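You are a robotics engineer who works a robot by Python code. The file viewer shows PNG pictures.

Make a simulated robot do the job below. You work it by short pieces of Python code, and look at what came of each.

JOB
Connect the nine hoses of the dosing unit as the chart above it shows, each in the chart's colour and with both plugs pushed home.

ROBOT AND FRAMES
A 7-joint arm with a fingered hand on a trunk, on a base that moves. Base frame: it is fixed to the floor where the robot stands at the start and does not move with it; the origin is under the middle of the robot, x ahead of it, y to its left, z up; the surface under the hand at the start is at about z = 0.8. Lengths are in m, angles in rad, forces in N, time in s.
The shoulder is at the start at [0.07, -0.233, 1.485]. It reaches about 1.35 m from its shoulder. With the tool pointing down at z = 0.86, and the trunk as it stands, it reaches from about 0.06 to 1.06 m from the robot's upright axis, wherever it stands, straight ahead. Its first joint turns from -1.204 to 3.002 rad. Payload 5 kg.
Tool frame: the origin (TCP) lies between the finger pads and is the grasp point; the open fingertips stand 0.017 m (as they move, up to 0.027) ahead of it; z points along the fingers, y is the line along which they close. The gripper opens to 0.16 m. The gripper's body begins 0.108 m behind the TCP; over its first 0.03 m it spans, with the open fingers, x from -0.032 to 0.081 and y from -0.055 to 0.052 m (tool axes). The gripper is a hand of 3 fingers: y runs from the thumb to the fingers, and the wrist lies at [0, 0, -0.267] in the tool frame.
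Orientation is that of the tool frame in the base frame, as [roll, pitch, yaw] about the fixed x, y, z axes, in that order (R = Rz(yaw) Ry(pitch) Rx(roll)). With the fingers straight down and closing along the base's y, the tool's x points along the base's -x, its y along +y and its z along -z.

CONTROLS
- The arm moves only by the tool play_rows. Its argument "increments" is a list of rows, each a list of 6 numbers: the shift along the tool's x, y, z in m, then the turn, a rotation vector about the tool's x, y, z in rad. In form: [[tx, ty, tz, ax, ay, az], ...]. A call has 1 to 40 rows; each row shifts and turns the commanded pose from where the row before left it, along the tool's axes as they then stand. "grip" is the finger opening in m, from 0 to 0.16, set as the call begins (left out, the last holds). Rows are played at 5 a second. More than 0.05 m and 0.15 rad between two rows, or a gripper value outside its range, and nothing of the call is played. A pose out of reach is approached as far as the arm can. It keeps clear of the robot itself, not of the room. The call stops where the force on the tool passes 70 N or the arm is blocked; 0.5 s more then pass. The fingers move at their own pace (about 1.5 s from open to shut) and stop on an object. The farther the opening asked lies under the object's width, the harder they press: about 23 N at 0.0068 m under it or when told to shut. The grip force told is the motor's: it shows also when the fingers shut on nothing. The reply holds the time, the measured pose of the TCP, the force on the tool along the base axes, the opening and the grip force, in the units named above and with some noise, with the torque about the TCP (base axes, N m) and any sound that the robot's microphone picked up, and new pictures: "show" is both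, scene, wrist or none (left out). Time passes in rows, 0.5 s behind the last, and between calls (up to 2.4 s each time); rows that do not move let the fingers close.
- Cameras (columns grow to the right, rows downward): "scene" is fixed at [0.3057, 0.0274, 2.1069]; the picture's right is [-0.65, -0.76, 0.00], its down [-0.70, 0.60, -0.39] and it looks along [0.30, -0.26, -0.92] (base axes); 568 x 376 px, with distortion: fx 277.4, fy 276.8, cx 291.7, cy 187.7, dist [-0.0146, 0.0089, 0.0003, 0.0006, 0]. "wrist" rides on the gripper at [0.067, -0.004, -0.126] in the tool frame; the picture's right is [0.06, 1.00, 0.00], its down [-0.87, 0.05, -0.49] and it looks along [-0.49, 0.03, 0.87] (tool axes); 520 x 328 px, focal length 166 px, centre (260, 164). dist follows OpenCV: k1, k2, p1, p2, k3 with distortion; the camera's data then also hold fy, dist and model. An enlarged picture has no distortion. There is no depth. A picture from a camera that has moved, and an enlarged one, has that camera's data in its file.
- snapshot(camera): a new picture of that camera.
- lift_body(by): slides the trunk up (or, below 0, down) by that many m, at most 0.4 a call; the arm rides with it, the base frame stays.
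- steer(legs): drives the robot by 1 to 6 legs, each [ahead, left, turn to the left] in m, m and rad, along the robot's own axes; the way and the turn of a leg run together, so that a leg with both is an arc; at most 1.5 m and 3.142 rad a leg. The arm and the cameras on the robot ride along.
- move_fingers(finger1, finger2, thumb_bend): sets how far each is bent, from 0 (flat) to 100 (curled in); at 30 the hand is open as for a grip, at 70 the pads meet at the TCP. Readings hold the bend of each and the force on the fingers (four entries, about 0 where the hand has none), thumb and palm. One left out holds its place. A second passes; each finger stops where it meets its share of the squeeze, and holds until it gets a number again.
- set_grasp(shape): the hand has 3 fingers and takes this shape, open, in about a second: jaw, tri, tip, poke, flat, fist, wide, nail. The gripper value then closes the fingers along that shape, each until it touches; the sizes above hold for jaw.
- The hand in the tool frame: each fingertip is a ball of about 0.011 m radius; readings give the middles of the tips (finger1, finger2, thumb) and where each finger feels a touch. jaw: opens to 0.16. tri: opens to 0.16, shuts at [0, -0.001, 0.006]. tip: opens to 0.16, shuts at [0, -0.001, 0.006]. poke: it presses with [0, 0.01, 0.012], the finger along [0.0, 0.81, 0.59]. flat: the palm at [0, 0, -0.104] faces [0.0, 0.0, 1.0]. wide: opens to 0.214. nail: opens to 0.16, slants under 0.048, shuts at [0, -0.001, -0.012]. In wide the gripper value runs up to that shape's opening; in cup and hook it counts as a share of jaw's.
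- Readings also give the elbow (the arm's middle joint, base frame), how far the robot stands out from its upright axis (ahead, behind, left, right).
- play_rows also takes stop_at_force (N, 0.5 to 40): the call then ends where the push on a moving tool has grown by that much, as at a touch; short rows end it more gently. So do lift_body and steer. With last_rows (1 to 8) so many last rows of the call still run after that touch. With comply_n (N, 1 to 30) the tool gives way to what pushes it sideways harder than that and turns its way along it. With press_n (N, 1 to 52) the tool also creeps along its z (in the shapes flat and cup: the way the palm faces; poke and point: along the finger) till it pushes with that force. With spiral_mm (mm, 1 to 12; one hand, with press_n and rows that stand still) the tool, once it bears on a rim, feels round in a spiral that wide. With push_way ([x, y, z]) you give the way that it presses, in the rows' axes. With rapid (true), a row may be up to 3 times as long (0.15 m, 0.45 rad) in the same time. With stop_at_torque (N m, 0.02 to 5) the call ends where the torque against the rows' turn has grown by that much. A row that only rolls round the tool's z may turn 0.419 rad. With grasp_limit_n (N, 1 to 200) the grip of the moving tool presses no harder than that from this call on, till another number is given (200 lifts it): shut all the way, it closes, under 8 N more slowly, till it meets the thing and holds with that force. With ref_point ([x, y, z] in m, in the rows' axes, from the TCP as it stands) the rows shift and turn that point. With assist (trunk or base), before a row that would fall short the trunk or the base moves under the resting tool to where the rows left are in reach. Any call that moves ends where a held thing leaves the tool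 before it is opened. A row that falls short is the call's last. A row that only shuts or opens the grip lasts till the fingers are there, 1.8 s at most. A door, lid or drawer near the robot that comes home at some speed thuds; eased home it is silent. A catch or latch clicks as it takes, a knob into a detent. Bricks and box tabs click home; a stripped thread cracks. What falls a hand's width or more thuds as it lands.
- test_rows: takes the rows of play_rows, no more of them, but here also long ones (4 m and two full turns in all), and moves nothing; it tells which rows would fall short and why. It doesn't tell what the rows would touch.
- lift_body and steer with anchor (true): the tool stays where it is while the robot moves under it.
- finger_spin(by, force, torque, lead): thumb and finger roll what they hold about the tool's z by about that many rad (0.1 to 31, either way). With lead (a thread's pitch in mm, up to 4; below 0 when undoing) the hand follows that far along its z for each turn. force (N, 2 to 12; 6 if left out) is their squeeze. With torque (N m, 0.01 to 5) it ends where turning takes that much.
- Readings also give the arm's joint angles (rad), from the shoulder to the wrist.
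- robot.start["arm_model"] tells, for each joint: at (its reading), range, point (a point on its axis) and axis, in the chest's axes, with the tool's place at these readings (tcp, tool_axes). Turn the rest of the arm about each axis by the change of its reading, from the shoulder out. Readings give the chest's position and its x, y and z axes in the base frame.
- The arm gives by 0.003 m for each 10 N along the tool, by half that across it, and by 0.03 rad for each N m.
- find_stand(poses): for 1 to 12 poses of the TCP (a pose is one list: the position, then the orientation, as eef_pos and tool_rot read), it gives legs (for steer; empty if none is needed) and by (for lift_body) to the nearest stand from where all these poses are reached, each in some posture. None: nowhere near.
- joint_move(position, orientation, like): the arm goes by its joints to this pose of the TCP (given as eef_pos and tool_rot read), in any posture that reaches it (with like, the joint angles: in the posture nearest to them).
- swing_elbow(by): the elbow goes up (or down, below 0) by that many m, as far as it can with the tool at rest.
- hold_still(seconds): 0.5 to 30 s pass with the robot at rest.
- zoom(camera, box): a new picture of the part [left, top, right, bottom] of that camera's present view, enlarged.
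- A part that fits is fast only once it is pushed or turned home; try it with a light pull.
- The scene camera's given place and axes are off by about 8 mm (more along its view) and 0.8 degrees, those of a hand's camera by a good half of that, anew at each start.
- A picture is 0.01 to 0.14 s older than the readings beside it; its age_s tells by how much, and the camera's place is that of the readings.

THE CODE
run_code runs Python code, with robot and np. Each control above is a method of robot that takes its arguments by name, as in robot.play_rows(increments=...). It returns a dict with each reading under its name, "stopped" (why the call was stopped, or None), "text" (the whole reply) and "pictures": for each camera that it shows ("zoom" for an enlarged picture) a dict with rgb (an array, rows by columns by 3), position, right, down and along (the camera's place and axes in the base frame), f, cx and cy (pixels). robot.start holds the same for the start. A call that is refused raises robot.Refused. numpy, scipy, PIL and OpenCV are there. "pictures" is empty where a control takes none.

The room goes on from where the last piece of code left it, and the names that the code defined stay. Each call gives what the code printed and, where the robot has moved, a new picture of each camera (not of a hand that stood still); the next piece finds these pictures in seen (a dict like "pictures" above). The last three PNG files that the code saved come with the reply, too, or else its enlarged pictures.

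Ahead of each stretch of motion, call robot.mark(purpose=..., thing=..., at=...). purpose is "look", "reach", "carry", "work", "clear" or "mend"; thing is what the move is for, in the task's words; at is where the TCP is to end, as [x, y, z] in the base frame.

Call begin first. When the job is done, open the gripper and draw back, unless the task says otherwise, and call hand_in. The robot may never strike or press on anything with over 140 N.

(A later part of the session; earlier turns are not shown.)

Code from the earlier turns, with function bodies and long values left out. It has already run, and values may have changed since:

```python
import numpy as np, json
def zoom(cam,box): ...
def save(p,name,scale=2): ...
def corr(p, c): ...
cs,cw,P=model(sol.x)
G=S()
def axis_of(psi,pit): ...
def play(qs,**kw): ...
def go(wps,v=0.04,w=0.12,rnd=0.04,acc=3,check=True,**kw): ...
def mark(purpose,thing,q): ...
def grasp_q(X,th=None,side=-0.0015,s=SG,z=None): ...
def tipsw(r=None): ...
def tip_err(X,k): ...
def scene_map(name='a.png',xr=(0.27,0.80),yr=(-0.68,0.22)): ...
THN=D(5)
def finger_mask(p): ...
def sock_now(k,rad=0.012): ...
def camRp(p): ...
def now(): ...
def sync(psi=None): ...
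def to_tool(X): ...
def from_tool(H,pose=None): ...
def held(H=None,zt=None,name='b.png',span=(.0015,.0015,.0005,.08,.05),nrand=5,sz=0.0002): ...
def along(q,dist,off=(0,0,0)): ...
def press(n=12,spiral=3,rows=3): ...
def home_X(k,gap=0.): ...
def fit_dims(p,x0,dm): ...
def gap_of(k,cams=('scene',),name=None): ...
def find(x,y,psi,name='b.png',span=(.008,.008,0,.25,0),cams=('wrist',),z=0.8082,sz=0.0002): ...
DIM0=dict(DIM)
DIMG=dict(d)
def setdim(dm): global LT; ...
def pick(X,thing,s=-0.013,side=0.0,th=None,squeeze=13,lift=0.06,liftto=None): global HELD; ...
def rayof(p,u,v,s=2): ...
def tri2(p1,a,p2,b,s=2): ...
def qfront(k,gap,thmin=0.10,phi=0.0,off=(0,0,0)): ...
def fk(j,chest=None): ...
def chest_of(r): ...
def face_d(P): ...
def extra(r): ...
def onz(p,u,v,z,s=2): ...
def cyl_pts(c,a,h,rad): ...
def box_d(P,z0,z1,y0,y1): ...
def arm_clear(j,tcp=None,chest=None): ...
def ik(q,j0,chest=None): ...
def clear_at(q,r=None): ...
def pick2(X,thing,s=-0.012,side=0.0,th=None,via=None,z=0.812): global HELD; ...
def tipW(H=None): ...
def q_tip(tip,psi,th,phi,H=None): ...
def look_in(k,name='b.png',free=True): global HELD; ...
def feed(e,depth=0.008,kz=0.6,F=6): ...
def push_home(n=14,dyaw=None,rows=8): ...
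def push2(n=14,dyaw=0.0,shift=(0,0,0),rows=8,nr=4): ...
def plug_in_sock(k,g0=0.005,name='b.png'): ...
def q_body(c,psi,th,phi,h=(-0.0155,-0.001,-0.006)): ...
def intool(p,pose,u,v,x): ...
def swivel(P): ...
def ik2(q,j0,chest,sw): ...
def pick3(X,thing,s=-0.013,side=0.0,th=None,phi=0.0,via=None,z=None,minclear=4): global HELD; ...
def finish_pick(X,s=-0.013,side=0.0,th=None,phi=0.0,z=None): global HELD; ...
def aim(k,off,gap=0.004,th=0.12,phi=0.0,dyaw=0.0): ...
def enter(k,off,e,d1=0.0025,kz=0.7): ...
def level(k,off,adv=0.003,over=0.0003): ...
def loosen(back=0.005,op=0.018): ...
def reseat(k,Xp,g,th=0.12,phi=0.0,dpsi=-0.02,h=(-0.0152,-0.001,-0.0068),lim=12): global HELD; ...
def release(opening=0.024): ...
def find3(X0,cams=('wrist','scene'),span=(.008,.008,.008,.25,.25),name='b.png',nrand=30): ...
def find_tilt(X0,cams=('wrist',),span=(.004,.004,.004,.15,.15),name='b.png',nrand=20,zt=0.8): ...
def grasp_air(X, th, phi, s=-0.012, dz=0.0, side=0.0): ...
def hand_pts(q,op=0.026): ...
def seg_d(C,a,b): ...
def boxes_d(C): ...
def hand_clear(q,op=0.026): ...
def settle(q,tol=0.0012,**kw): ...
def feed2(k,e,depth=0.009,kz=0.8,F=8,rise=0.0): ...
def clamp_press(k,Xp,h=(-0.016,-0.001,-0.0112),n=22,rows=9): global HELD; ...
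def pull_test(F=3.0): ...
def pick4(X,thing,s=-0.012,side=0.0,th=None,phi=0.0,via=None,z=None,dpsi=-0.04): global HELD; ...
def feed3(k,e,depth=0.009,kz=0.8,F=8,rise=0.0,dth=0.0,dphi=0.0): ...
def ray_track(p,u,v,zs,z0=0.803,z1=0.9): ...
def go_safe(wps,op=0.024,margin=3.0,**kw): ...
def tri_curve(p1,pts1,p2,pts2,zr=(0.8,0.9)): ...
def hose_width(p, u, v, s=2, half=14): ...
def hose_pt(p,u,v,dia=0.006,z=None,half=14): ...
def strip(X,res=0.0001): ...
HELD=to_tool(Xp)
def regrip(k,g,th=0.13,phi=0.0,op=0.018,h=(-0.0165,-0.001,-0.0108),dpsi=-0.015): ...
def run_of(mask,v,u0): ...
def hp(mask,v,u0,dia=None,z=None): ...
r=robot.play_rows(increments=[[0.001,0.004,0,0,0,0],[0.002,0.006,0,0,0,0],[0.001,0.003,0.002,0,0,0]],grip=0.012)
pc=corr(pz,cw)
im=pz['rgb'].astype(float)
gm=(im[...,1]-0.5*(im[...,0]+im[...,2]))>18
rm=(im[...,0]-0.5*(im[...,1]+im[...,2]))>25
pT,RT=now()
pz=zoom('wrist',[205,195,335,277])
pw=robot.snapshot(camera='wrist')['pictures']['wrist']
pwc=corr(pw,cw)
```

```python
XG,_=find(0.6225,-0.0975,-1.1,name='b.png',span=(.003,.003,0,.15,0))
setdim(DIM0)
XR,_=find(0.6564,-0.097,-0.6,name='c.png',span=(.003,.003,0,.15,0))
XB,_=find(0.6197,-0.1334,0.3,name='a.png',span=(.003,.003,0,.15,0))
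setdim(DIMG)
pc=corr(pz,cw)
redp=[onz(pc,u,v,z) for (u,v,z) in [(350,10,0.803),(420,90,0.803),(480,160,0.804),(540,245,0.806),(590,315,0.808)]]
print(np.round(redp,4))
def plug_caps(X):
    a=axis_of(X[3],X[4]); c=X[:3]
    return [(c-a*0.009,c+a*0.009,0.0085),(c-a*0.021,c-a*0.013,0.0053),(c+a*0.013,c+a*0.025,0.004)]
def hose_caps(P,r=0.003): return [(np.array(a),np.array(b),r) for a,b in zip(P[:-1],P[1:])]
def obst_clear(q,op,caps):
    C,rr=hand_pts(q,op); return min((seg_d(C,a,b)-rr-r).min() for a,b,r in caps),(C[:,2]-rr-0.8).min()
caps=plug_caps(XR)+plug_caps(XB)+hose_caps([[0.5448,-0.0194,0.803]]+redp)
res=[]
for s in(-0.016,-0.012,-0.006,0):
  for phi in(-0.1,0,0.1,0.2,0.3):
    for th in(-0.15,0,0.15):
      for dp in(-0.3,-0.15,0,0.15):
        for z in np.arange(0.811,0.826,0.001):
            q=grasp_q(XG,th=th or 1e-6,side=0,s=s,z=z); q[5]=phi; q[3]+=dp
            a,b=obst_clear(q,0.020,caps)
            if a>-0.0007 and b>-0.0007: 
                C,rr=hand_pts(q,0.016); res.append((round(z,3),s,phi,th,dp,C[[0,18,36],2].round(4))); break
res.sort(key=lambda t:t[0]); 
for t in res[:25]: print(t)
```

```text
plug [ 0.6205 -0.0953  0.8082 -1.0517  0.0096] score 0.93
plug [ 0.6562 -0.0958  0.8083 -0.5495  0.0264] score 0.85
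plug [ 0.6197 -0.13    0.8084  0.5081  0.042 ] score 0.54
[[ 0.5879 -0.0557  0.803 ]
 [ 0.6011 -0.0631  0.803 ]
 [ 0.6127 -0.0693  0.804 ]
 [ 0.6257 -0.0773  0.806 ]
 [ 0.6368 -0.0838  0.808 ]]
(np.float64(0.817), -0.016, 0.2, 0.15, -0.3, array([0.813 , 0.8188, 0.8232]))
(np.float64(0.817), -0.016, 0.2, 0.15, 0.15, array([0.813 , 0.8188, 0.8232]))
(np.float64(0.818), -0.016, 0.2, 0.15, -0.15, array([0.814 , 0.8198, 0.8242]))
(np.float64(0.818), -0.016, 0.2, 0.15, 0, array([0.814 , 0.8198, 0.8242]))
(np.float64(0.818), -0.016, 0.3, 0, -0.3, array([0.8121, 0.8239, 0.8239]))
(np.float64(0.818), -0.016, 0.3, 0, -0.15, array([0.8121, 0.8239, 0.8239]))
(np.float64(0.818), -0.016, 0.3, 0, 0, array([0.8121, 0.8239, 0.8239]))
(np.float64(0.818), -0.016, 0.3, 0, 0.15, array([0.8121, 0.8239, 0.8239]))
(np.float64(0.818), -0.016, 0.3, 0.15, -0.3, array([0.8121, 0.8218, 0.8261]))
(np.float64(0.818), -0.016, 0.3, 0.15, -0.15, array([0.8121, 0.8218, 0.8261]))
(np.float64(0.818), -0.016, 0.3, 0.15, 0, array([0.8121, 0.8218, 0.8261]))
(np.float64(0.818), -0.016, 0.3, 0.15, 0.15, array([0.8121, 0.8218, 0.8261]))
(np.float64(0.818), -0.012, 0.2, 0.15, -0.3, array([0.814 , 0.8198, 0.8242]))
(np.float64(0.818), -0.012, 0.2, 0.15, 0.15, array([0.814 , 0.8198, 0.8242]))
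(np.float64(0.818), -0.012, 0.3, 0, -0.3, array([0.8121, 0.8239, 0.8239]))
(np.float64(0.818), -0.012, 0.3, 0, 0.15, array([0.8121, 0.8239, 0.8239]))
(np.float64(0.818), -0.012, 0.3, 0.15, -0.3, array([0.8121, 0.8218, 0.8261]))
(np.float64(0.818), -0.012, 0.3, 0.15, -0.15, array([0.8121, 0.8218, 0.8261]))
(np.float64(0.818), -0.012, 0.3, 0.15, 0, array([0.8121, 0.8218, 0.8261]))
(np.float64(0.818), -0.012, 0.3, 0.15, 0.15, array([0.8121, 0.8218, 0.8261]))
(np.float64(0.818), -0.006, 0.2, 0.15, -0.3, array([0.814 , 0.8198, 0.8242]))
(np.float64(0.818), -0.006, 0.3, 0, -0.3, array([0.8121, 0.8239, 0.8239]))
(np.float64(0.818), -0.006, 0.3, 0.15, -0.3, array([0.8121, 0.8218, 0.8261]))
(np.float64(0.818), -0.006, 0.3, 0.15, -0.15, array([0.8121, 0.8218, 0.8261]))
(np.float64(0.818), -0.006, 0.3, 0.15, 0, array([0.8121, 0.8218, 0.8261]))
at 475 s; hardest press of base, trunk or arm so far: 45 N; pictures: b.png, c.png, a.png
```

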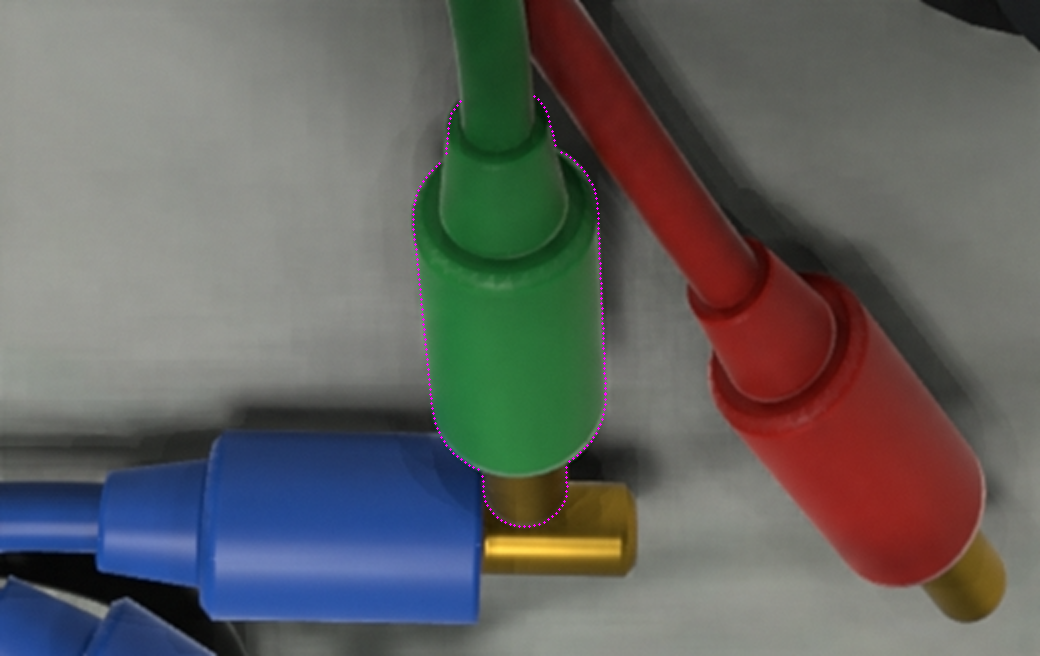

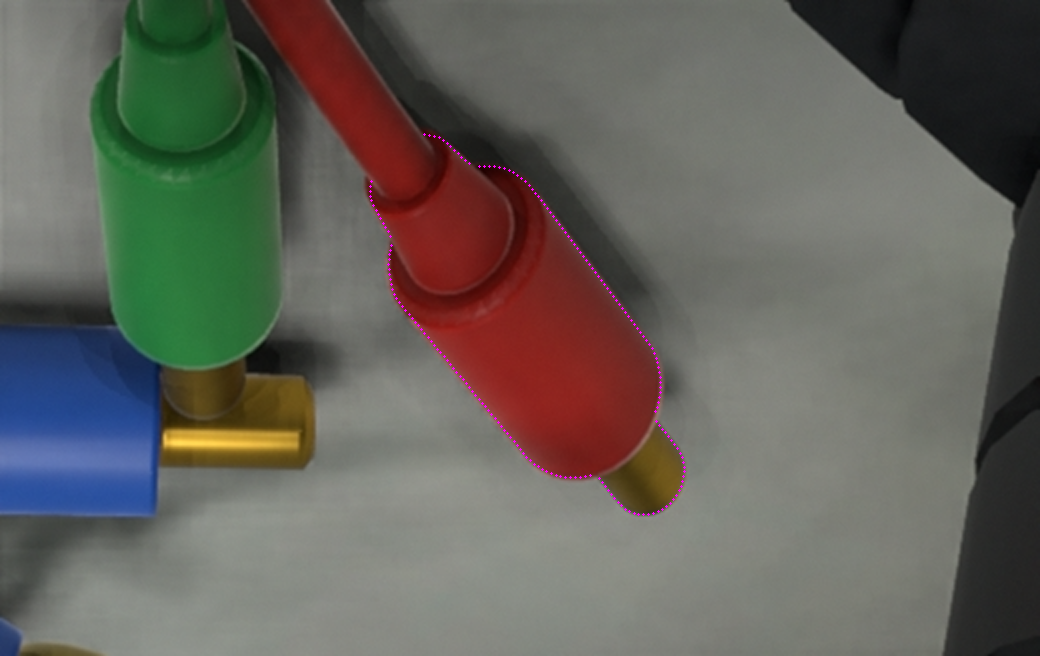

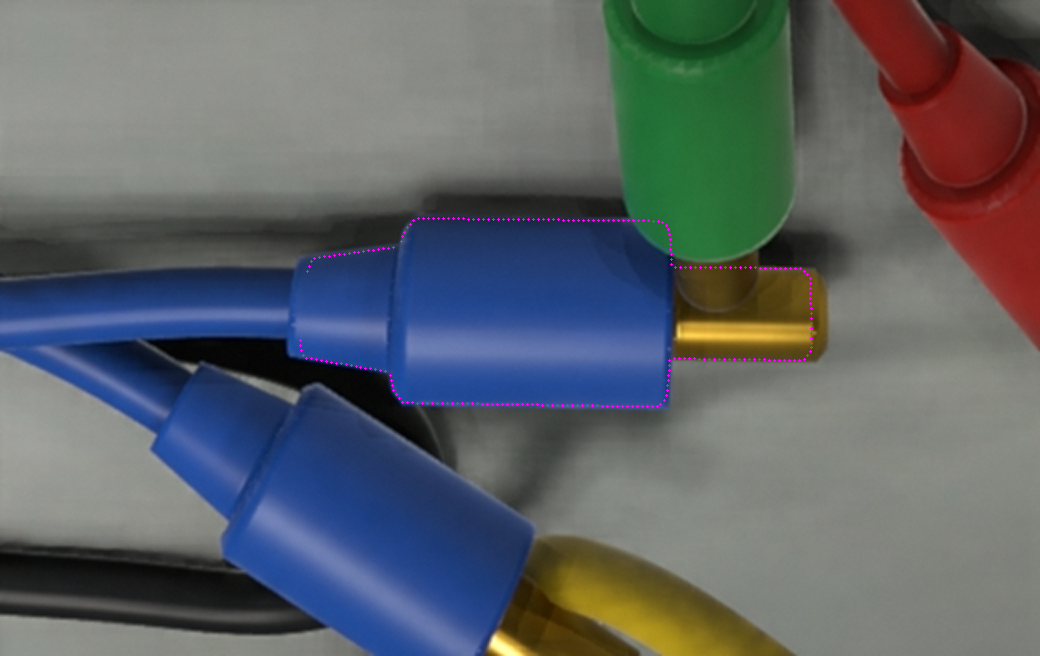

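```python
res=[]
for s in(-0.036,-0.032,-0.028,-0.024,-0.02):
  for phi in(-0.05,0.05,0.12,0.2):
    for th in(0.1,0.2,0.3,0.4):
      for dp in(-0.3,-0.15,0,0.15):
        for z in np.arange(0.811,0.826,0.001):
            q=grasp_q(XG,th=th,side=0,s=s,z=z); q[5]=phi; q[3]+=dp
            a,b=obst_clear(q,0.017,caps)
            if a>-0.0005 and b>-0.0005: 
                C,rr=hand_pts(q,0.008); zz=C[[0,18,36],2]; res.append((round(max(zz[:2])+0.3*zz[:2].mean()-0.3*0.812,4),round(z,3),s,phi,th,dp,zz.round(4))); break
res.sort(key=lambda t:t[0]); 
for t in res[:25]: print(t)
```

```text
(np.float64(0.812), np.float64(0.814), -0.036, 0.12, 0.3, -0.3, array([0.8121, 0.8115, 0.8203]))
(np.float64(0.812), np.float64(0.814), -0.036, 0.12, 0.3, -0.15, array([0.8121, 0.8115, 0.8203]))
(np.float64(0.812), np.float64(0.814), -0.036, 0.12, 0.3, 0, array([0.8121, 0.8115, 0.8203]))
(np.float64(0.812), np.float64(0.814), -0.036, 0.12, 0.3, 0.15, array([0.8121, 0.8115, 0.8203]))
(np.float64(0.812), np.float64(0.814), -0.032, 0.12, 0.3, -0.3, array([0.8121, 0.8115, 0.8203]))
(np.float64(0.812), np.float64(0.814), -0.032, 0.12, 0.3, -0.15, array([0.8121, 0.8115, 0.8203]))
(np.float64(0.812), np.float64(0.814), -0.032, 0.12, 0.3, 0, array([0.8121, 0.8115, 0.8203]))
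(np.float64(0.812), np.float64(0.814), -0.032, 0.12, 0.3, 0.15, array([0.8121, 0.8115, 0.8203]))
(np.float64(0.812), np.float64(0.814), -0.028, 0.12, 0.3, -0.3, array([0.8121, 0.8115, 0.8203]))
(np.float64(0.812), np.float64(0.814), -0.028, 0.12, 0.3, -0.15, array([0.8121, 0.8115, 0.8203]))
(np.float64(0.812), np.float64(0.814), -0.028, 0.12, 0.3, 0, array([0.8121, 0.8115, 0.8203]))
(np.float64(0.812), np.float64(0.814), -0.028, 0.12, 0.3, 0.15, array([0.8121, 0.8115, 0.8203]))
(np.float64(0.812), np.float64(0.814), -0.024, 0.12, 0.3, 0.15, array([0.8121, 0.8115, 0.8203]))
(np.float64(0.8121), np.float64(0.813), -0.036, 0.05, 0.2, 0, array([0.8122, 0.8108, 0.8168]))
(np.float64(0.8121), np.float64(0.813), -0.036, 0.05, 0.2, 0.15, array([0.8122, 0.8108, 0.8168]))
(np.float64(0.8121), np.float64(0.813), -0.032, 0.05, 0.2, 0.15, array([0.8122, 0.8108, 0.8168]))
(np.float64(0.8121), np.float64(0.813), -0.028, 0.05, 0.2, 0.15, array([0.8122, 0.8108, 0.8168]))
(np.float64(0.8124), np.float64(0.813), -0.036, 0.05, 0.1, 0, array([0.8122, 0.8123, 0.8153]))
(np.float64(0.8124), np.float64(0.813), -0.036, 0.05, 0.1, 0.15, array([0.8122, 0.8123, 0.8153]))
(np.float64(0.8124), np.float64(0.813), -0.032, 0.05, 0.1, 0.15, array([0.8122, 0.8123, 0.8153]))
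(np.float64(0.8131), np.float64(0.814), -0.036, 0.12, 0.2, -0.15, array([0.8121, 0.813 , 0.8189]))
(np.float64(0.8131), np.float64(0.814), -0.036, 0.12, 0.2, 0, array([0.8121, 0.813 , 0.8189]))
(np.float64(0.8131), np.float64(0.814), -0.036, 0.12, 0.2, 0.15, array([0.8121, 0.813 , 0.8189]))
(np.float64(0.8131), np.float64(0.815), -0.036, 0.12, 0.4, -0.3, array([0.8131, 0.8111, 0.8227]))
(np.float64(0.8131), np.float64(0.815), -0.036, 0.12, 0.4, -0.15, array([0.8131, 0.8111, 0.8227]))
at 475 s; hardest press of base, trunk or arm so far: 45 N; pictures: none, as the robot has not moved
```

```python
sync()
gq=grasp_q(XG,th=0.3,side=0.0,s=-0.027,z=0.814); gq[5]=0.12; gq[3]+=0.05
print(gq.round(4),obst_clear(gq,0.017,caps),{**clear_at(gq),**hand_clear(gq,0.018)})
mark('reach','green hose',gq)
r=go([G.q+[0.002,-0.004,0.011,0,0.06,0.02],gq+[-0.003,0.005,0.02,0,-0.03,0],gq+[0,0,0.012,0,0,0]],v=0.014,w=0.07,rnd=0.01,acc=2,grip=0.016); extra(r); sync(); tipsw()
print((G.q-gq).round(4))
XG2,_=find(XG[0],XG[1],XG[3],name='b.png',span=(.002,.002,0,.1,0))
```

```text
[ 0.6071 -0.0718  0.814  -1.0017  0.3     0.12  ] (np.float64(0.001119169226680699), np.float64(4.589975057711637e-05)) {'j5': np.float64(99.8), 'fore': np.float64(127.7), 'l56': np.float64(127.5), 'j6': np.float64(120.3), 'l7': np.float64(126.5), 'unit': 54.8, 'table': -0.0, 'rods': 213.9, 'plug SURF': 35.4}
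t 476.9 pos [0.6093, -0.0756, 0.8129] F [0.1, 0.3, -0.7] open 0.0157 ff 0.1 stop None j [1.286, 0.599, -1.92, 1.513, -1.03, -0.531, 1.909]
   pinch [ 0.6062 -0.0734  0.8243 -1.0027  0.2962  0.1211] off mm [-0.9 -1.5 -1.7] rot mrad [ 3.8  1.1 -0.6]
  F [0.1, 0.3, -0.7] forces [0.1, 0.1, 0.0] ff 0.1 tips [[0.0145, 0.0195, -0.011], [-0.014, 0.0176, -0.0125], [0.0, -0.0199, -0.013]] 
  world [[0.6158, -0.0512, 0.8215], [0.6276, -0.0755, 0.831], [0.5893, -0.0838, 0.8228]] touch [] t 476.9
[-0.0018 -0.0001  0.0102  0.0016 -0.003  -0.0003]
plug [ 0.6185 -0.0926  0.8082 -1.0819 -0.0011] score 0.93
at 477 s; hardest press of base, trunk or arm so far: 45 N; pictures: scene, wrist, b.png
```

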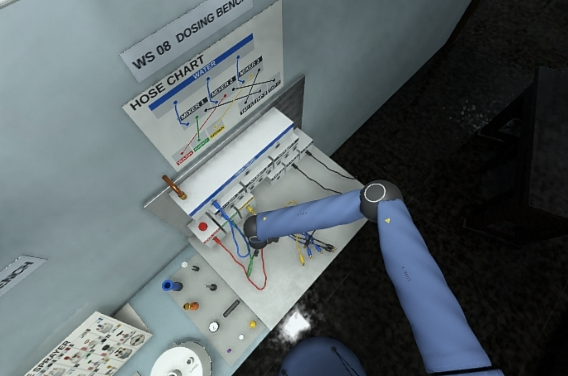

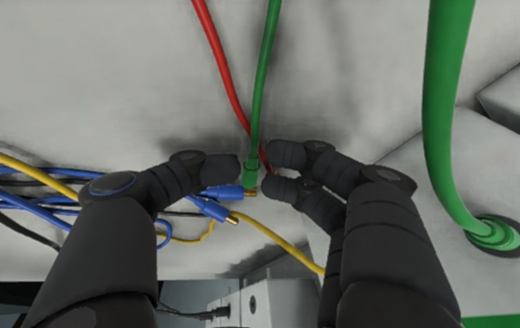

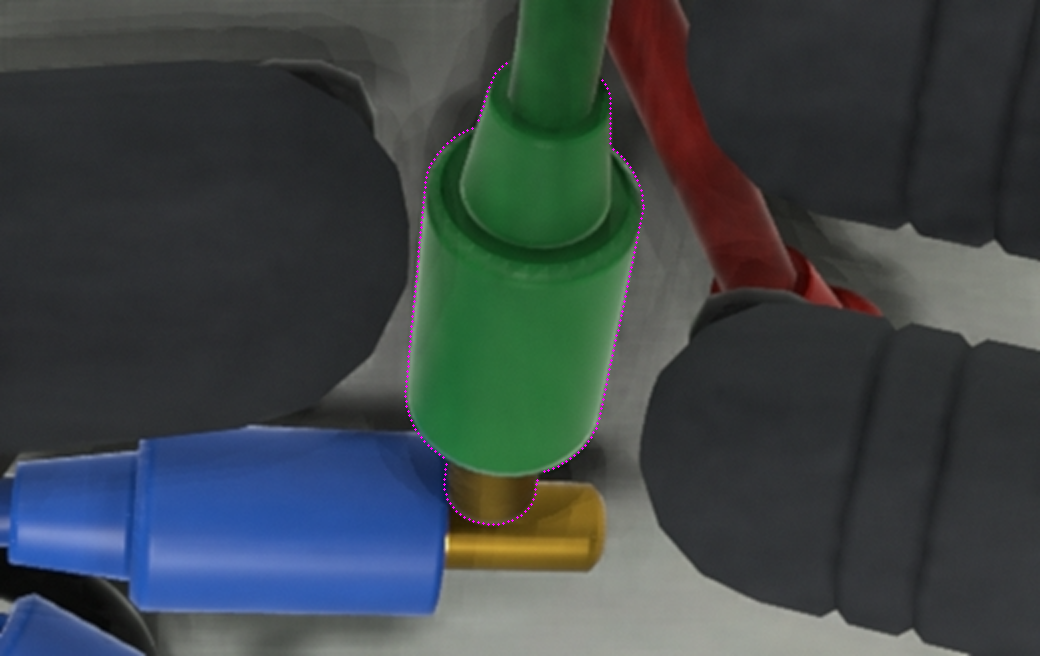

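```python
gq=grasp_q(XG2,th=0.3,side=0.0,s=-0.026,z=0.814); gq[5]=0.12; gq[3]+=0.07
sync()
r=go([gq+[0,0,0.004,0,0,0],gq+[0,0,-0.003,0,0,0]],v=0.005,acc=1,rnd=0.002,stop_at_force=3.0,check=False); extra(r); tipsw(); sync(); print(G.q.round(4))
pz=zoom('wrist',[200,110,340,230]); save(pz,'c.png',2)
```

```text
t 478.1 pos [0.6114, -0.0739, 0.8039] F [-0.5, 0.1, -0.2] open 0.0152 ff 0.0 stop stopped in row 3: the force on the tool changed by as much as was asked; the commanded pose now lies on the row's line, as far along as the tool got j [1.272, 0.583, -1.916, 1.491, -1.031, -0.539, 1.92]
   pinch [ 0.6084 -0.0716  0.8153 -1.0165  0.3032  0.119 ] off mm [0. 0. 0.] rot mrad [0. 0. 0.]
  F [-0.5, 0.1, -0.2] forces [0.4, 0.0, 0.0] ff 0.0 tips [[0.0141, 0.018, -0.0119], [-0.014, 0.0176, -0.0125], [0.0, -0.0199, -0.013]] 
  world [[0.6169, -0.0505, 0.8131], [0.6297, -0.0739, 0.822], [0.5913, -0.0818, 0.8139]] touch [[0.6101, -0.0504, 0.8], None, None] t 478.1
[ 0.6067 -0.0705  0.817  -1.0154  0.3048  0.1179]
at 478 s; hardest press of base, trunk or arm so far: 45 N; pictures: scene, wrist, c.png
```

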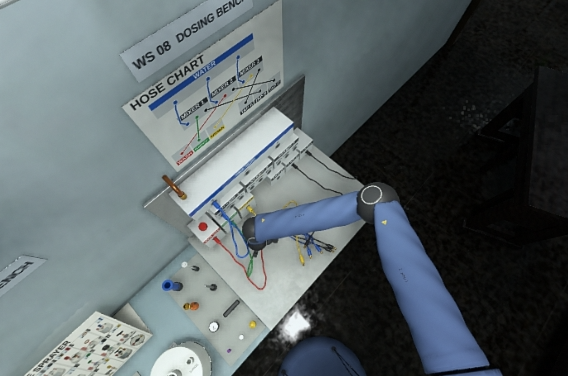

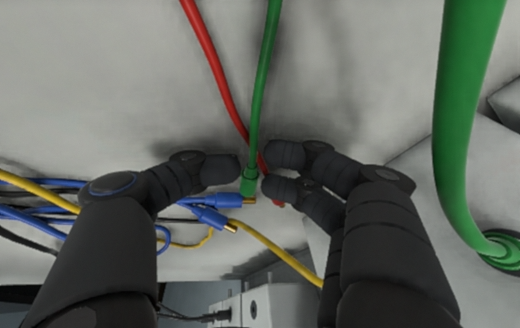

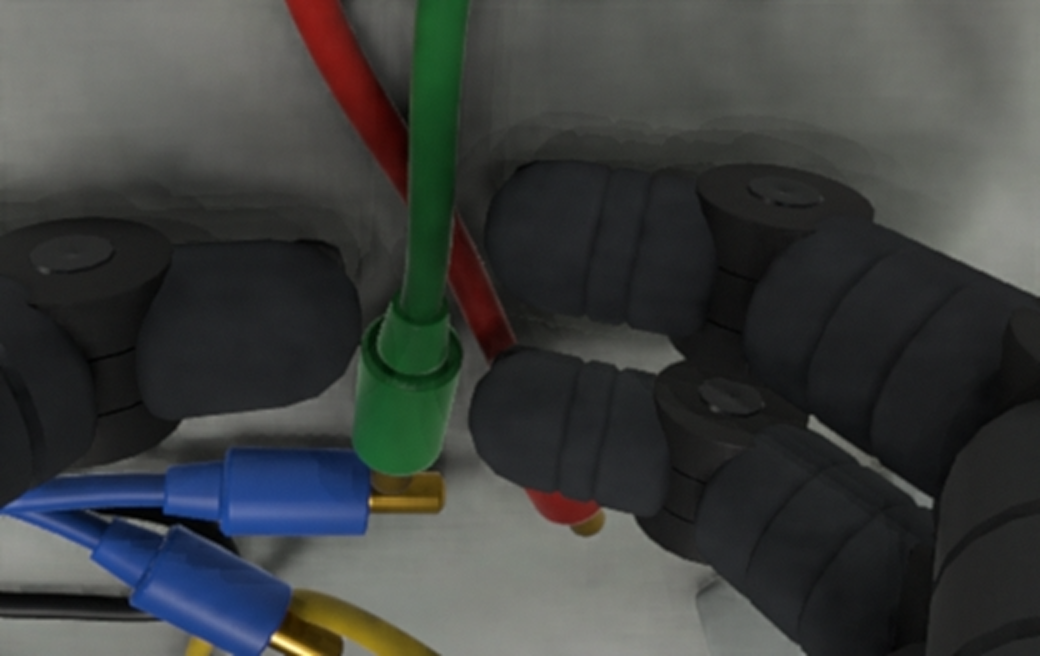

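```python
r=robot.play_rows(increments=[[0,0,0,0,0,0]],grip=0.0,grasp_limit_n=7,press_n=2.5); G.last=r; tipsw(); extra(r); sync(); print(G.q.round(4),r['opening'])
pz=zoom('wrist',[200,110,340,230]); save(pz,'c.png',2)
```

```text
F [0.4, 0.7, 2.0] forces [2.1, 2.2, 3.6] ff 6.5 tips [[0.015, 0.008, -0.0112], [-0.0145, 0.012, -0.0115], [0.0, -0.0167, -0.0135]] 
  world [[0.6082, -0.0545, 0.8114], [0.6255, -0.0768, 0.8209], [0.5939, -0.0794, 0.8151]] touch [[0.601, -0.0557, 0.8003], [0.6221, -0.0818, 0.8109], [0.6054, -0.0781, 0.8092]] t 480.2
[ 0.6072 -0.0699  0.8173 -1.0159  0.3043  0.1189] 0.0031
at 480 s; hardest press of base, trunk or arm so far: 45 N; pictures: scene, wrist, c.png
```

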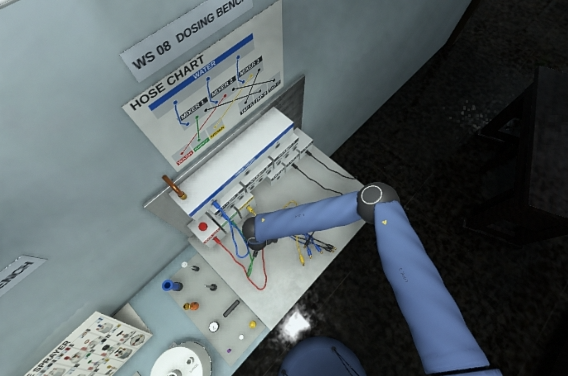

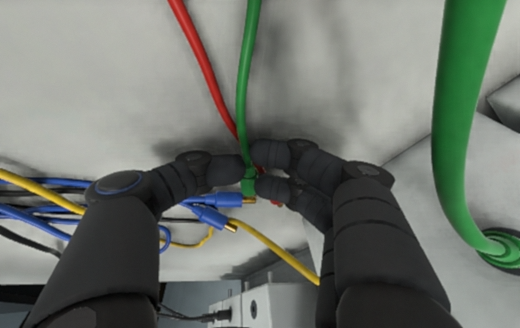

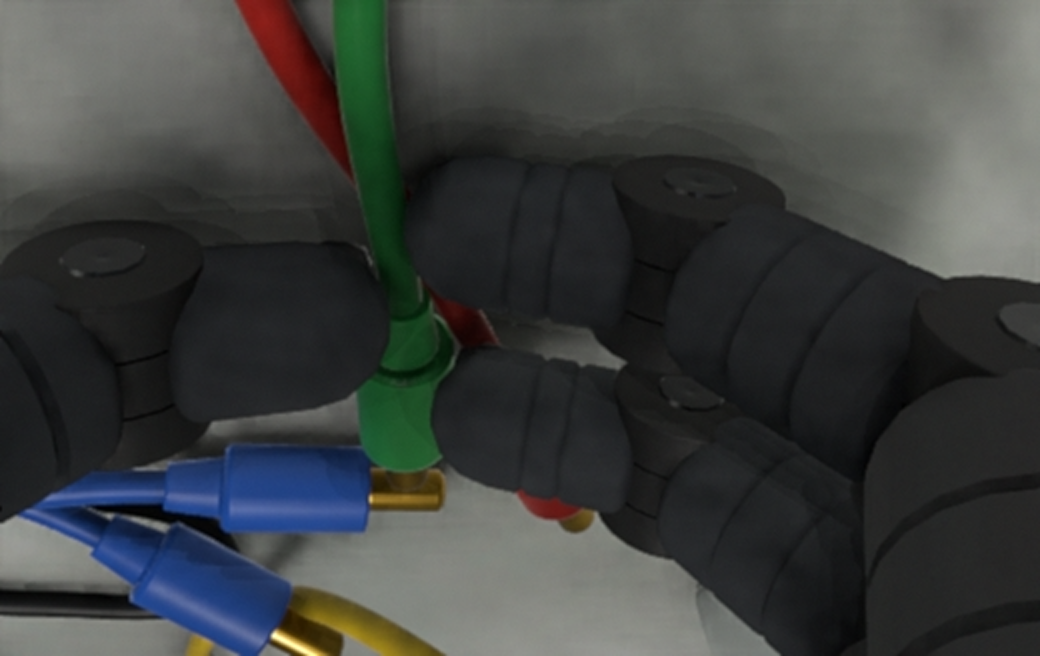

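```python
tq=np.array([0.522,-0.062,0.8145,-1.42,0.12,0.06])
mark('carry','green hose',tq)
q0=G.q.copy()
r=go([q0+[-0.001,0.002,0.006,0,0,0],q0+[-0.012,0.008,0.011,-0.04,-0.03,0]],v=0.008,w=0.05,acc=2,rnd=0.003,check=False,grip=0.0,grasp_limit_n=9); extra(r); tipsw(); sync()
pz=zoom('wrist',[200,110,340,230]); save(pz,'c.png',2)
```

```text
t 481.4 pos [0.5987, -0.0653, 0.8145] F [0.4, 0.3, 0.3] open 0.0015 ff 4.0 stop None j [1.274, 0.597, -1.894, 1.529, -1.065, -0.529, 1.974]
   pinch [ 0.5959 -0.0632  0.826  -1.0511  0.275   0.119 ] off mm [ 0.7 -1.3 -2.3] rot mrad [-0.6 -0.4  4.7]
  F [0.4, 0.3, 0.3] forces [0.1, 2.1, 2.6] ff 4.0 tips [[0.0152, 0.0068, -0.0121], [-0.0153, 0.0121, -0.0111], [0.0, -0.0167, -0.0135]] 
  world [[0.5949, -0.0468, 0.8228], [0.6134, -0.0704, 0.8307], [0.5811, -0.0711, 0.8254]] touch [None, [0.61, -0.0755, 0.8201], [0.5921, -0.0691, 0.8203]] t 481.4
at 482 s; hardest press of base, trunk or arm so far: 45 N; pictures: scene, wrist, c.png
```

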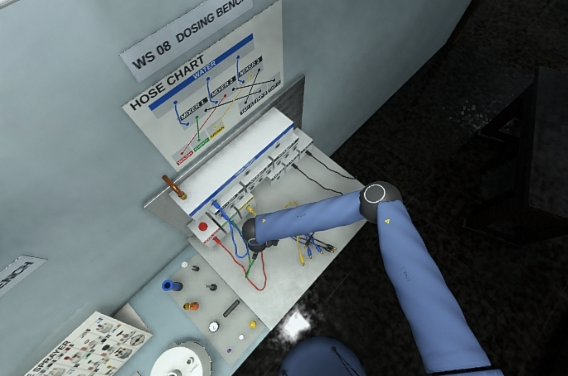

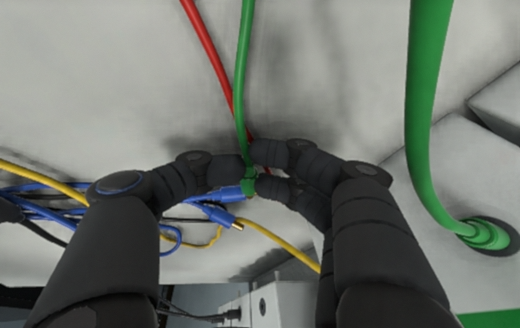

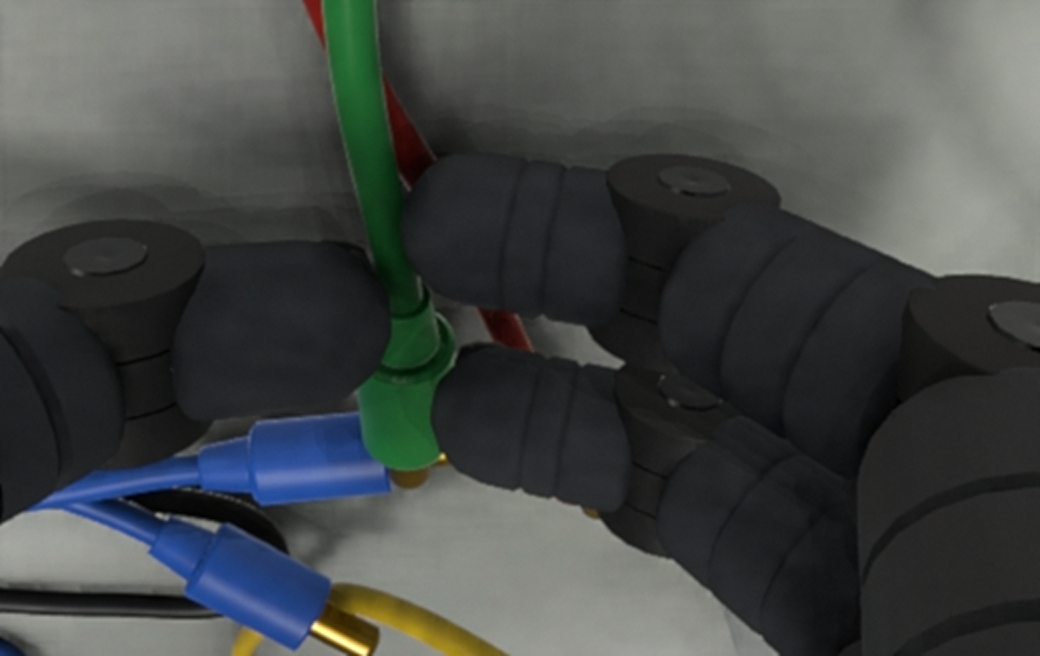

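```python
tq=np.array([0.522,-0.064,0.8175,-1.38,0.28,0.1])
r=go([np.r_[0.56,-0.058,0.829,-1.22,0.28,0.11],tq+[0.004,0,0.009,0.02,0,0],tq],v=0.018,w=0.08,acc=2,rnd=0.01,check=False); extra(r); tipsw(); sync()
pz=zoom('wrist',[200,110,340,230]); save(pz,'c.png',2)
print(THN)
```

```text
t 483.1 pos [0.5257, -0.0673, 0.8047] F [-0.1, -0.6, 1.5] open 0.0007 ff 3.7 stop None j [1.216, 0.592, -1.85, 1.6, -1.253, -0.574, 2.436]
   pinch [ 0.524  -0.0642  0.8162 -1.3841  0.2814  0.0986] off mm [ 1.9 -0.3 -1.3] rot mrad [-1.6  1.1 -4.3]
  F [-0.1, -0.6, 1.5] forces [0.3, 2.5, 3.9] ff 3.7 tips [[0.0152, 0.0068, -0.0121], [-0.0153, 0.0121, -0.0111], [0.0, -0.0167, -0.0135]] 
  world [[0.5283, -0.0485, 0.8127], [0.5382, -0.0768, 0.8207], [0.5074, -0.0669, 0.816]] touch [[0.5221, -0.047, 0.8001], [0.5323, -0.0806, 0.81], [0.5184, -0.0721, 0.8085]] t 483.1
0.08726646259971647
at 483 s; hardest press of base, trunk or arm so far: 45 N; pictures: scene, wrist, c.png
```

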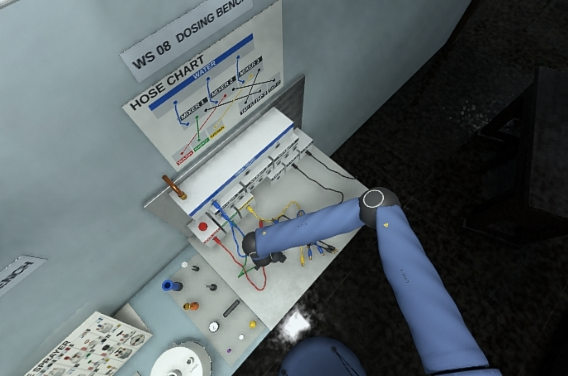

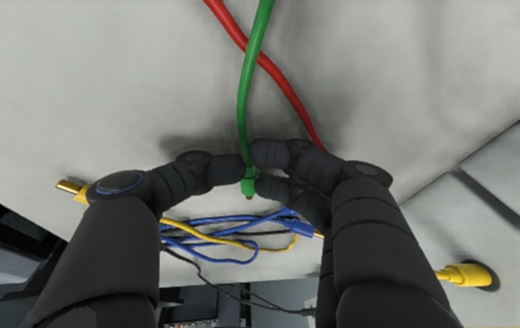

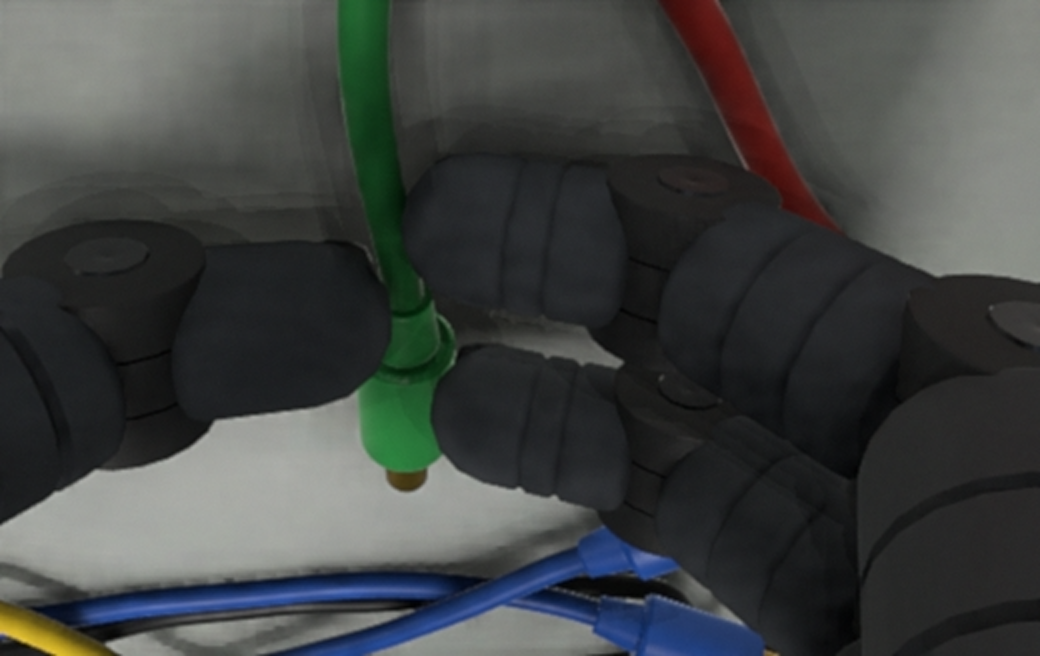

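```python
sync(); q0=G.q.copy(); a=axis_of(q0[3],0)
q1=q0+np.r_[a*0.008,0,0,0]; q1[2]=0.8205; q1[4]=THN; q1[5]=0.03
mark('reach','green hose',q1)
r=play(np.array([q0,q0,q0+[0,0,0.001,0,0,0],q0+(q1-q0)*0.35+[0,0,0.001,0,0,0],q0+(q1-q0)*0.7,q1]),grip=0.025); extra(r); sync()
X,s=find(q0[0]+a[0]*0.026,q0[1]+a[1]*0.026,q0[3],span=(.005,.005,0,.25,0))
print(to_tool(X))
```

```text
t 485.5 pos [0.5246, -0.0733, 0.8077] F [-0.2, -0.5, -0.4] open 0.0235 ff 0.0 stop None j [1.215, 0.675, -1.798, 1.576, -1.15, -0.367, 2.258]
   pinch [ 0.5241 -0.0724  0.8197 -1.3822  0.085   0.0275] off mm [ 0.1 -1.4 -0.9] rot mrad [1.7 2.9 0.7]
plug [ 0.5247 -0.0932  0.8082 -1.5665  0.0785] score 0.89
(array([-0.0206, -0.005 ,  0.0029]), array([-0.9834, -0.1814, -0.0006]))
at 486 s; hardest press of base, trunk or arm so far: 45 N; pictures: scene, wrist, b.png
```

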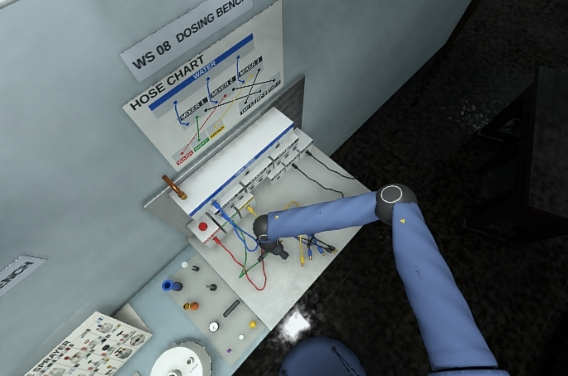

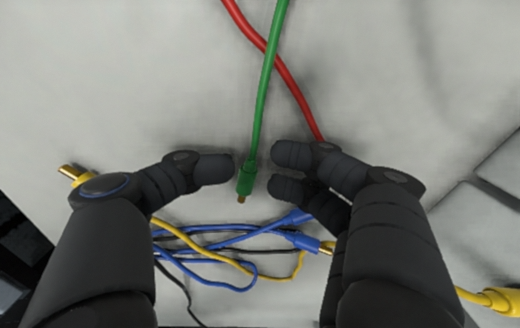

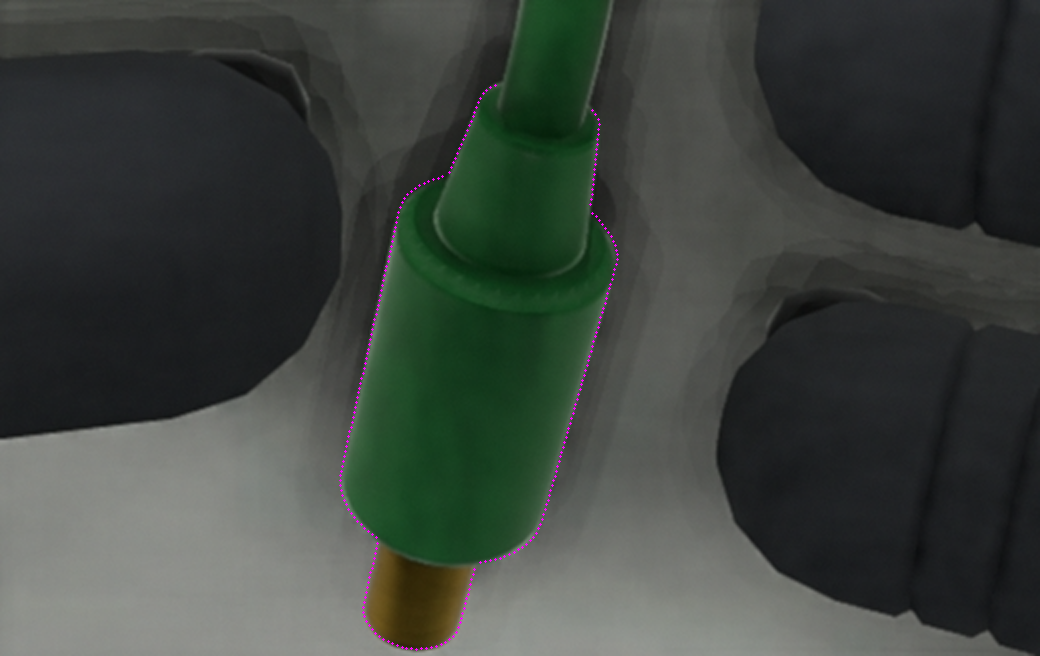

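```python
def pick_low(X,thing,s=-0.012,side=0.0,th=None,phi=0.0,z=None,dpsi=-0.04):
    global HELD
    z=(0.812+abs(phi)*0.018+X[2]-0.8082) if z is None else z
    gq=grasp_q(X,th=THN if th is None else th,side=side,s=s,z=z); gq[5]=phi; gq[3]+=dpsi; sync(); gq[3]+=2*np.pi*np.round((G.q[3]-gq[3])/(2*np.pi))
    mark('reach',thing,gq)
    r=go([gq+[0,0,0.006,0,0,0],gq+[0,0,-0.005,0,0,0]],v=0.005,w=0.06,acc=1,rnd=0.002,stop_at_force=3.0,check=False); extra(r)
    h=to_tool(X)[0]; print('before closing',(h*1000).round(1)); dx=float(h[0]-s) if abs(h[0]-s)>0.0012 else 0.0
    r=robot.play_rows(increments=[[dx,0,0,0,0,0]],grip=0.0,grasp_limit_n=5,press_n=3); G.last=r; tipsw(); extra(r)
    HELD=to_tool(X); H,sc=held(HELD,span=(.003,.003,.001,.25,.05),nrand=10,sz=0.001); HELD=H; sync()
    return H,sc
X[4]=0.02
pick_low(X,'green hose')
```

```text
t 487.3 pos [0.5242, -0.0849, 0.8007] F [0.3, 0.0, 0.9] open 0.0241 ff 0.0 stop stopped in row 6: the force on the tool changed by as much as was asked; the commanded pose now lies on the row's line, as far along as the tool got j [1.183, 0.674, -1.752, 1.534, -1.194, -0.351, 2.45]
   pinch [ 0.5242 -0.0839  0.8127 -1.6111  0.085   0.0056] off mm [0. 0. 0.] rot mrad [0. 0. 0.]
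before closing [-11.9   1.7  -6.7]
  F [-0.3, -0.7, 3.7] forces [2.7, 2.9, 5.1] ff 5.1 tips [[0.0149, 0.0137, -0.0133], [-0.0148, 0.015, -0.0114], [0.0004, -0.0179, -0.0135]] 
  world [[0.5378, -0.0683, 0.8111], [0.5379, -0.0981, 0.8117], [0.5056, -0.0814, 0.8123]] touch [[0.5314, -0.0669, 0.805], [0.5308, -0.0981, 0.8108], [0.5155, -0.0826, 0.8106]] t 489.1
held [ 0.5225 -0.0936  0.8083 -1.6415  0.0783] score 0.84 in tool mm [-11.4  -1.1  -6.4] [-1.    -0.031  0.006]
at 489 s; hardest press of base, trunk or arm so far: 45 N; pictures: scene, wrist, b.png
```

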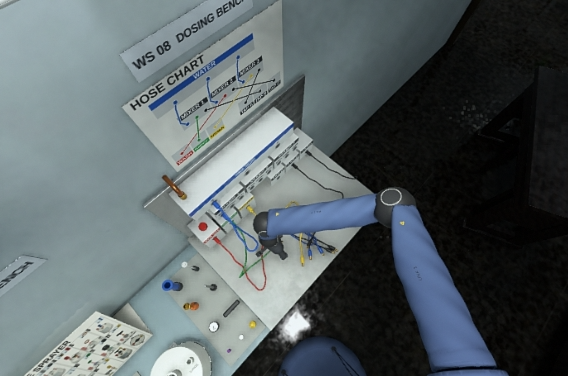

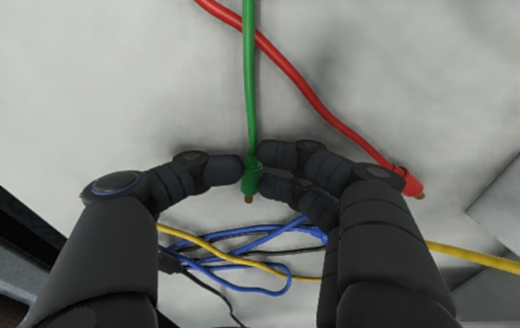

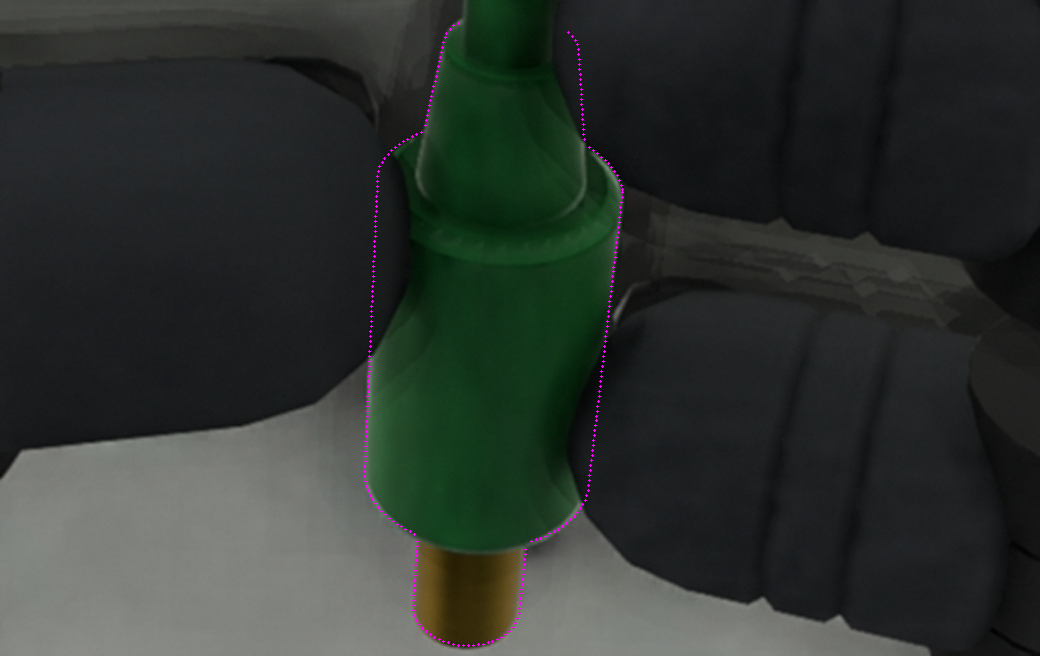

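```python
k='M1C'
for ph in(0.25,0.3,0.35,0.4):
    qf=qfront(k,0.0,0.13,ph); print(ph,{a:float(b) for a,b in {**clear_at(along(qf,0.014)),**hand_clear(along(qf,0.014),0.012)}.items() if b<30})
qf=qfront(k,0.02,0.13,0.35); print(qf.round(4))
sync(); q0=G.q.copy()
mark('carry','green hose',qf)
r=go([q0+[0,0,0.012,0,0,0]],v=0.008,acc=2,grip=0.0,grasp_limit_n=13,check=False); extra(r); tipsw()
```

```text
0.25 {'j6': 20.7, 'l7': 2.4, 'unit': -1.7, 'plug M1H': 4.9}
0.3 {'j6': 18.2, 'l7': 1.7, 'unit': -1.6, 'plug M1H': 7.2}
0.35 {'j6': 15.1, 'l7': 1.2, 'unit': -1.5, 'plug M1H': 9.5}
0.4 {'j6': 11.1, 'l7': 0.6, 'unit': -1.5, 'plug M1H': 11.7}
[ 0.6699 -0.0418  1.0286  0.1693  0.1374  0.35  ]
t 490.1 pos [0.5244, -0.084, 0.81] F [-0.4, -0.3, 0.5] open 0.0079 ff 13.4 stop None j [1.19, 0.679, -1.745, 1.548, -1.21, -0.349, 2.461]
   pinch [ 0.5244 -0.083   0.822  -1.611   0.086   0.0066] off mm [ 0.4 -1.1 -3. ] rot mrad [-1.2 -1.  -0.7]
  F [-0.4, -0.3, 0.5] forces [3.5, 5.7, 10.5] ff 13.4 tips [[0.0149, 0.0115, -0.012], [-0.0148, 0.015, -0.0114], [0.0001, -0.0169, -0.0132]] 
  world [[0.5365, -0.0686, 0.8208], [0.5388, -0.0984, 0.8227], [0.5075, -0.0821, 0.823]] touch [[0.5279, -0.0717, 0.8199], [0.5311, -0.098, 0.8218], [0.5165, -0.0822, 0.8208]] t 490.1
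at 490 s; hardest press of base, trunk or arm so far: 45 N; pictures: scene, wrist
```

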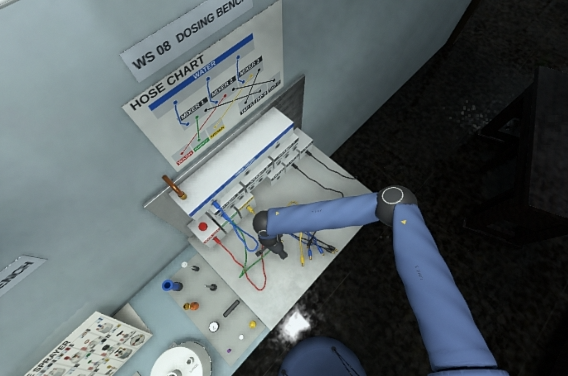

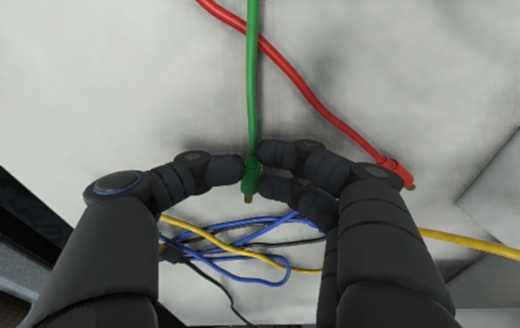

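```python
HELD,sc=held(name=None,sz=0.0007); sync()
qf=qfront(k,0.02,0.15,0.32); print(qf.round(4))
wps=[np.r_[0.53,-0.10,0.875,-1.35,0.09,0.03],np.r_[0.575,-0.115,0.99,-0.35,0.13,0.2],np.r_[0.635,-0.075,1.03,qf[3]-0.05,qf[4],0.32],qf]
r=go_safe(wps,op=0.012,v=0.035,w=0.13,rnd=0.04); tipsw()
OFF,e,inl=look_in(k)
```

```text
held [ 0.5224 -0.0941  0.8185 -1.6657  0.1004] score 0.89 in tool mm [-11.3  -1.1  -6.3] [-0.998 -0.054 -0.015]
[ 0.6702 -0.042   1.0276  0.2023  0.1584  0.32  ]
least room plug M1H 13.3 at row 16 of 17
t 504.3 pos [0.6732, -0.0372, 1.0144] F [0.2, 0.6, -0.4] open 0.0076 ff 12.5 stop None j [1.471, 0.745, -1.777, 1.482, -0.993, 0.138, 0.565]
   pinch [ 0.6721 -0.0412  1.0257  0.2023  0.157   0.3199] off mm [ 1.9  0.7 -1.9] rot mrad [-0.4  1.2  0.4]
  F [0.2, 0.6, -0.4] forces [3.6, 5.6, 10.0] ff 12.5 tips [[0.0149, 0.0115, -0.012], [-0.0157, 0.0147, -0.0119], [0.0, -0.0163, -0.0145]] 
  world [[0.6554, -0.0328, 1.0271], [0.6847, -0.0252, 1.0325], [0.675, -0.0572, 1.0229]] touch [[0.6594, -0.0376, 1.0221], [0.6857, -0.0325, 1.0265], [0.6751, -0.0475, 1.0217]] t 504.3
held [ 0.684  -0.0409  1.0211  0.0634  0.1674] score 0.84 in tool mm [-12.   -1.4  -6.1] [-0.996 -0.079 -0.045]
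tip rel socket mm: in -18.0 left -2.5 up -1.9 | yaw -0.032 pitch 0.167
socket seen: left -0.6 up 0.1  r 12.1 inl 1.00
  tip rel SEEN socket: in -18.0 left -2.0 up -2.1
at 506 s; hardest press of base, trunk or arm so far: 45 N; pictures: scene, wrist, b.png
```

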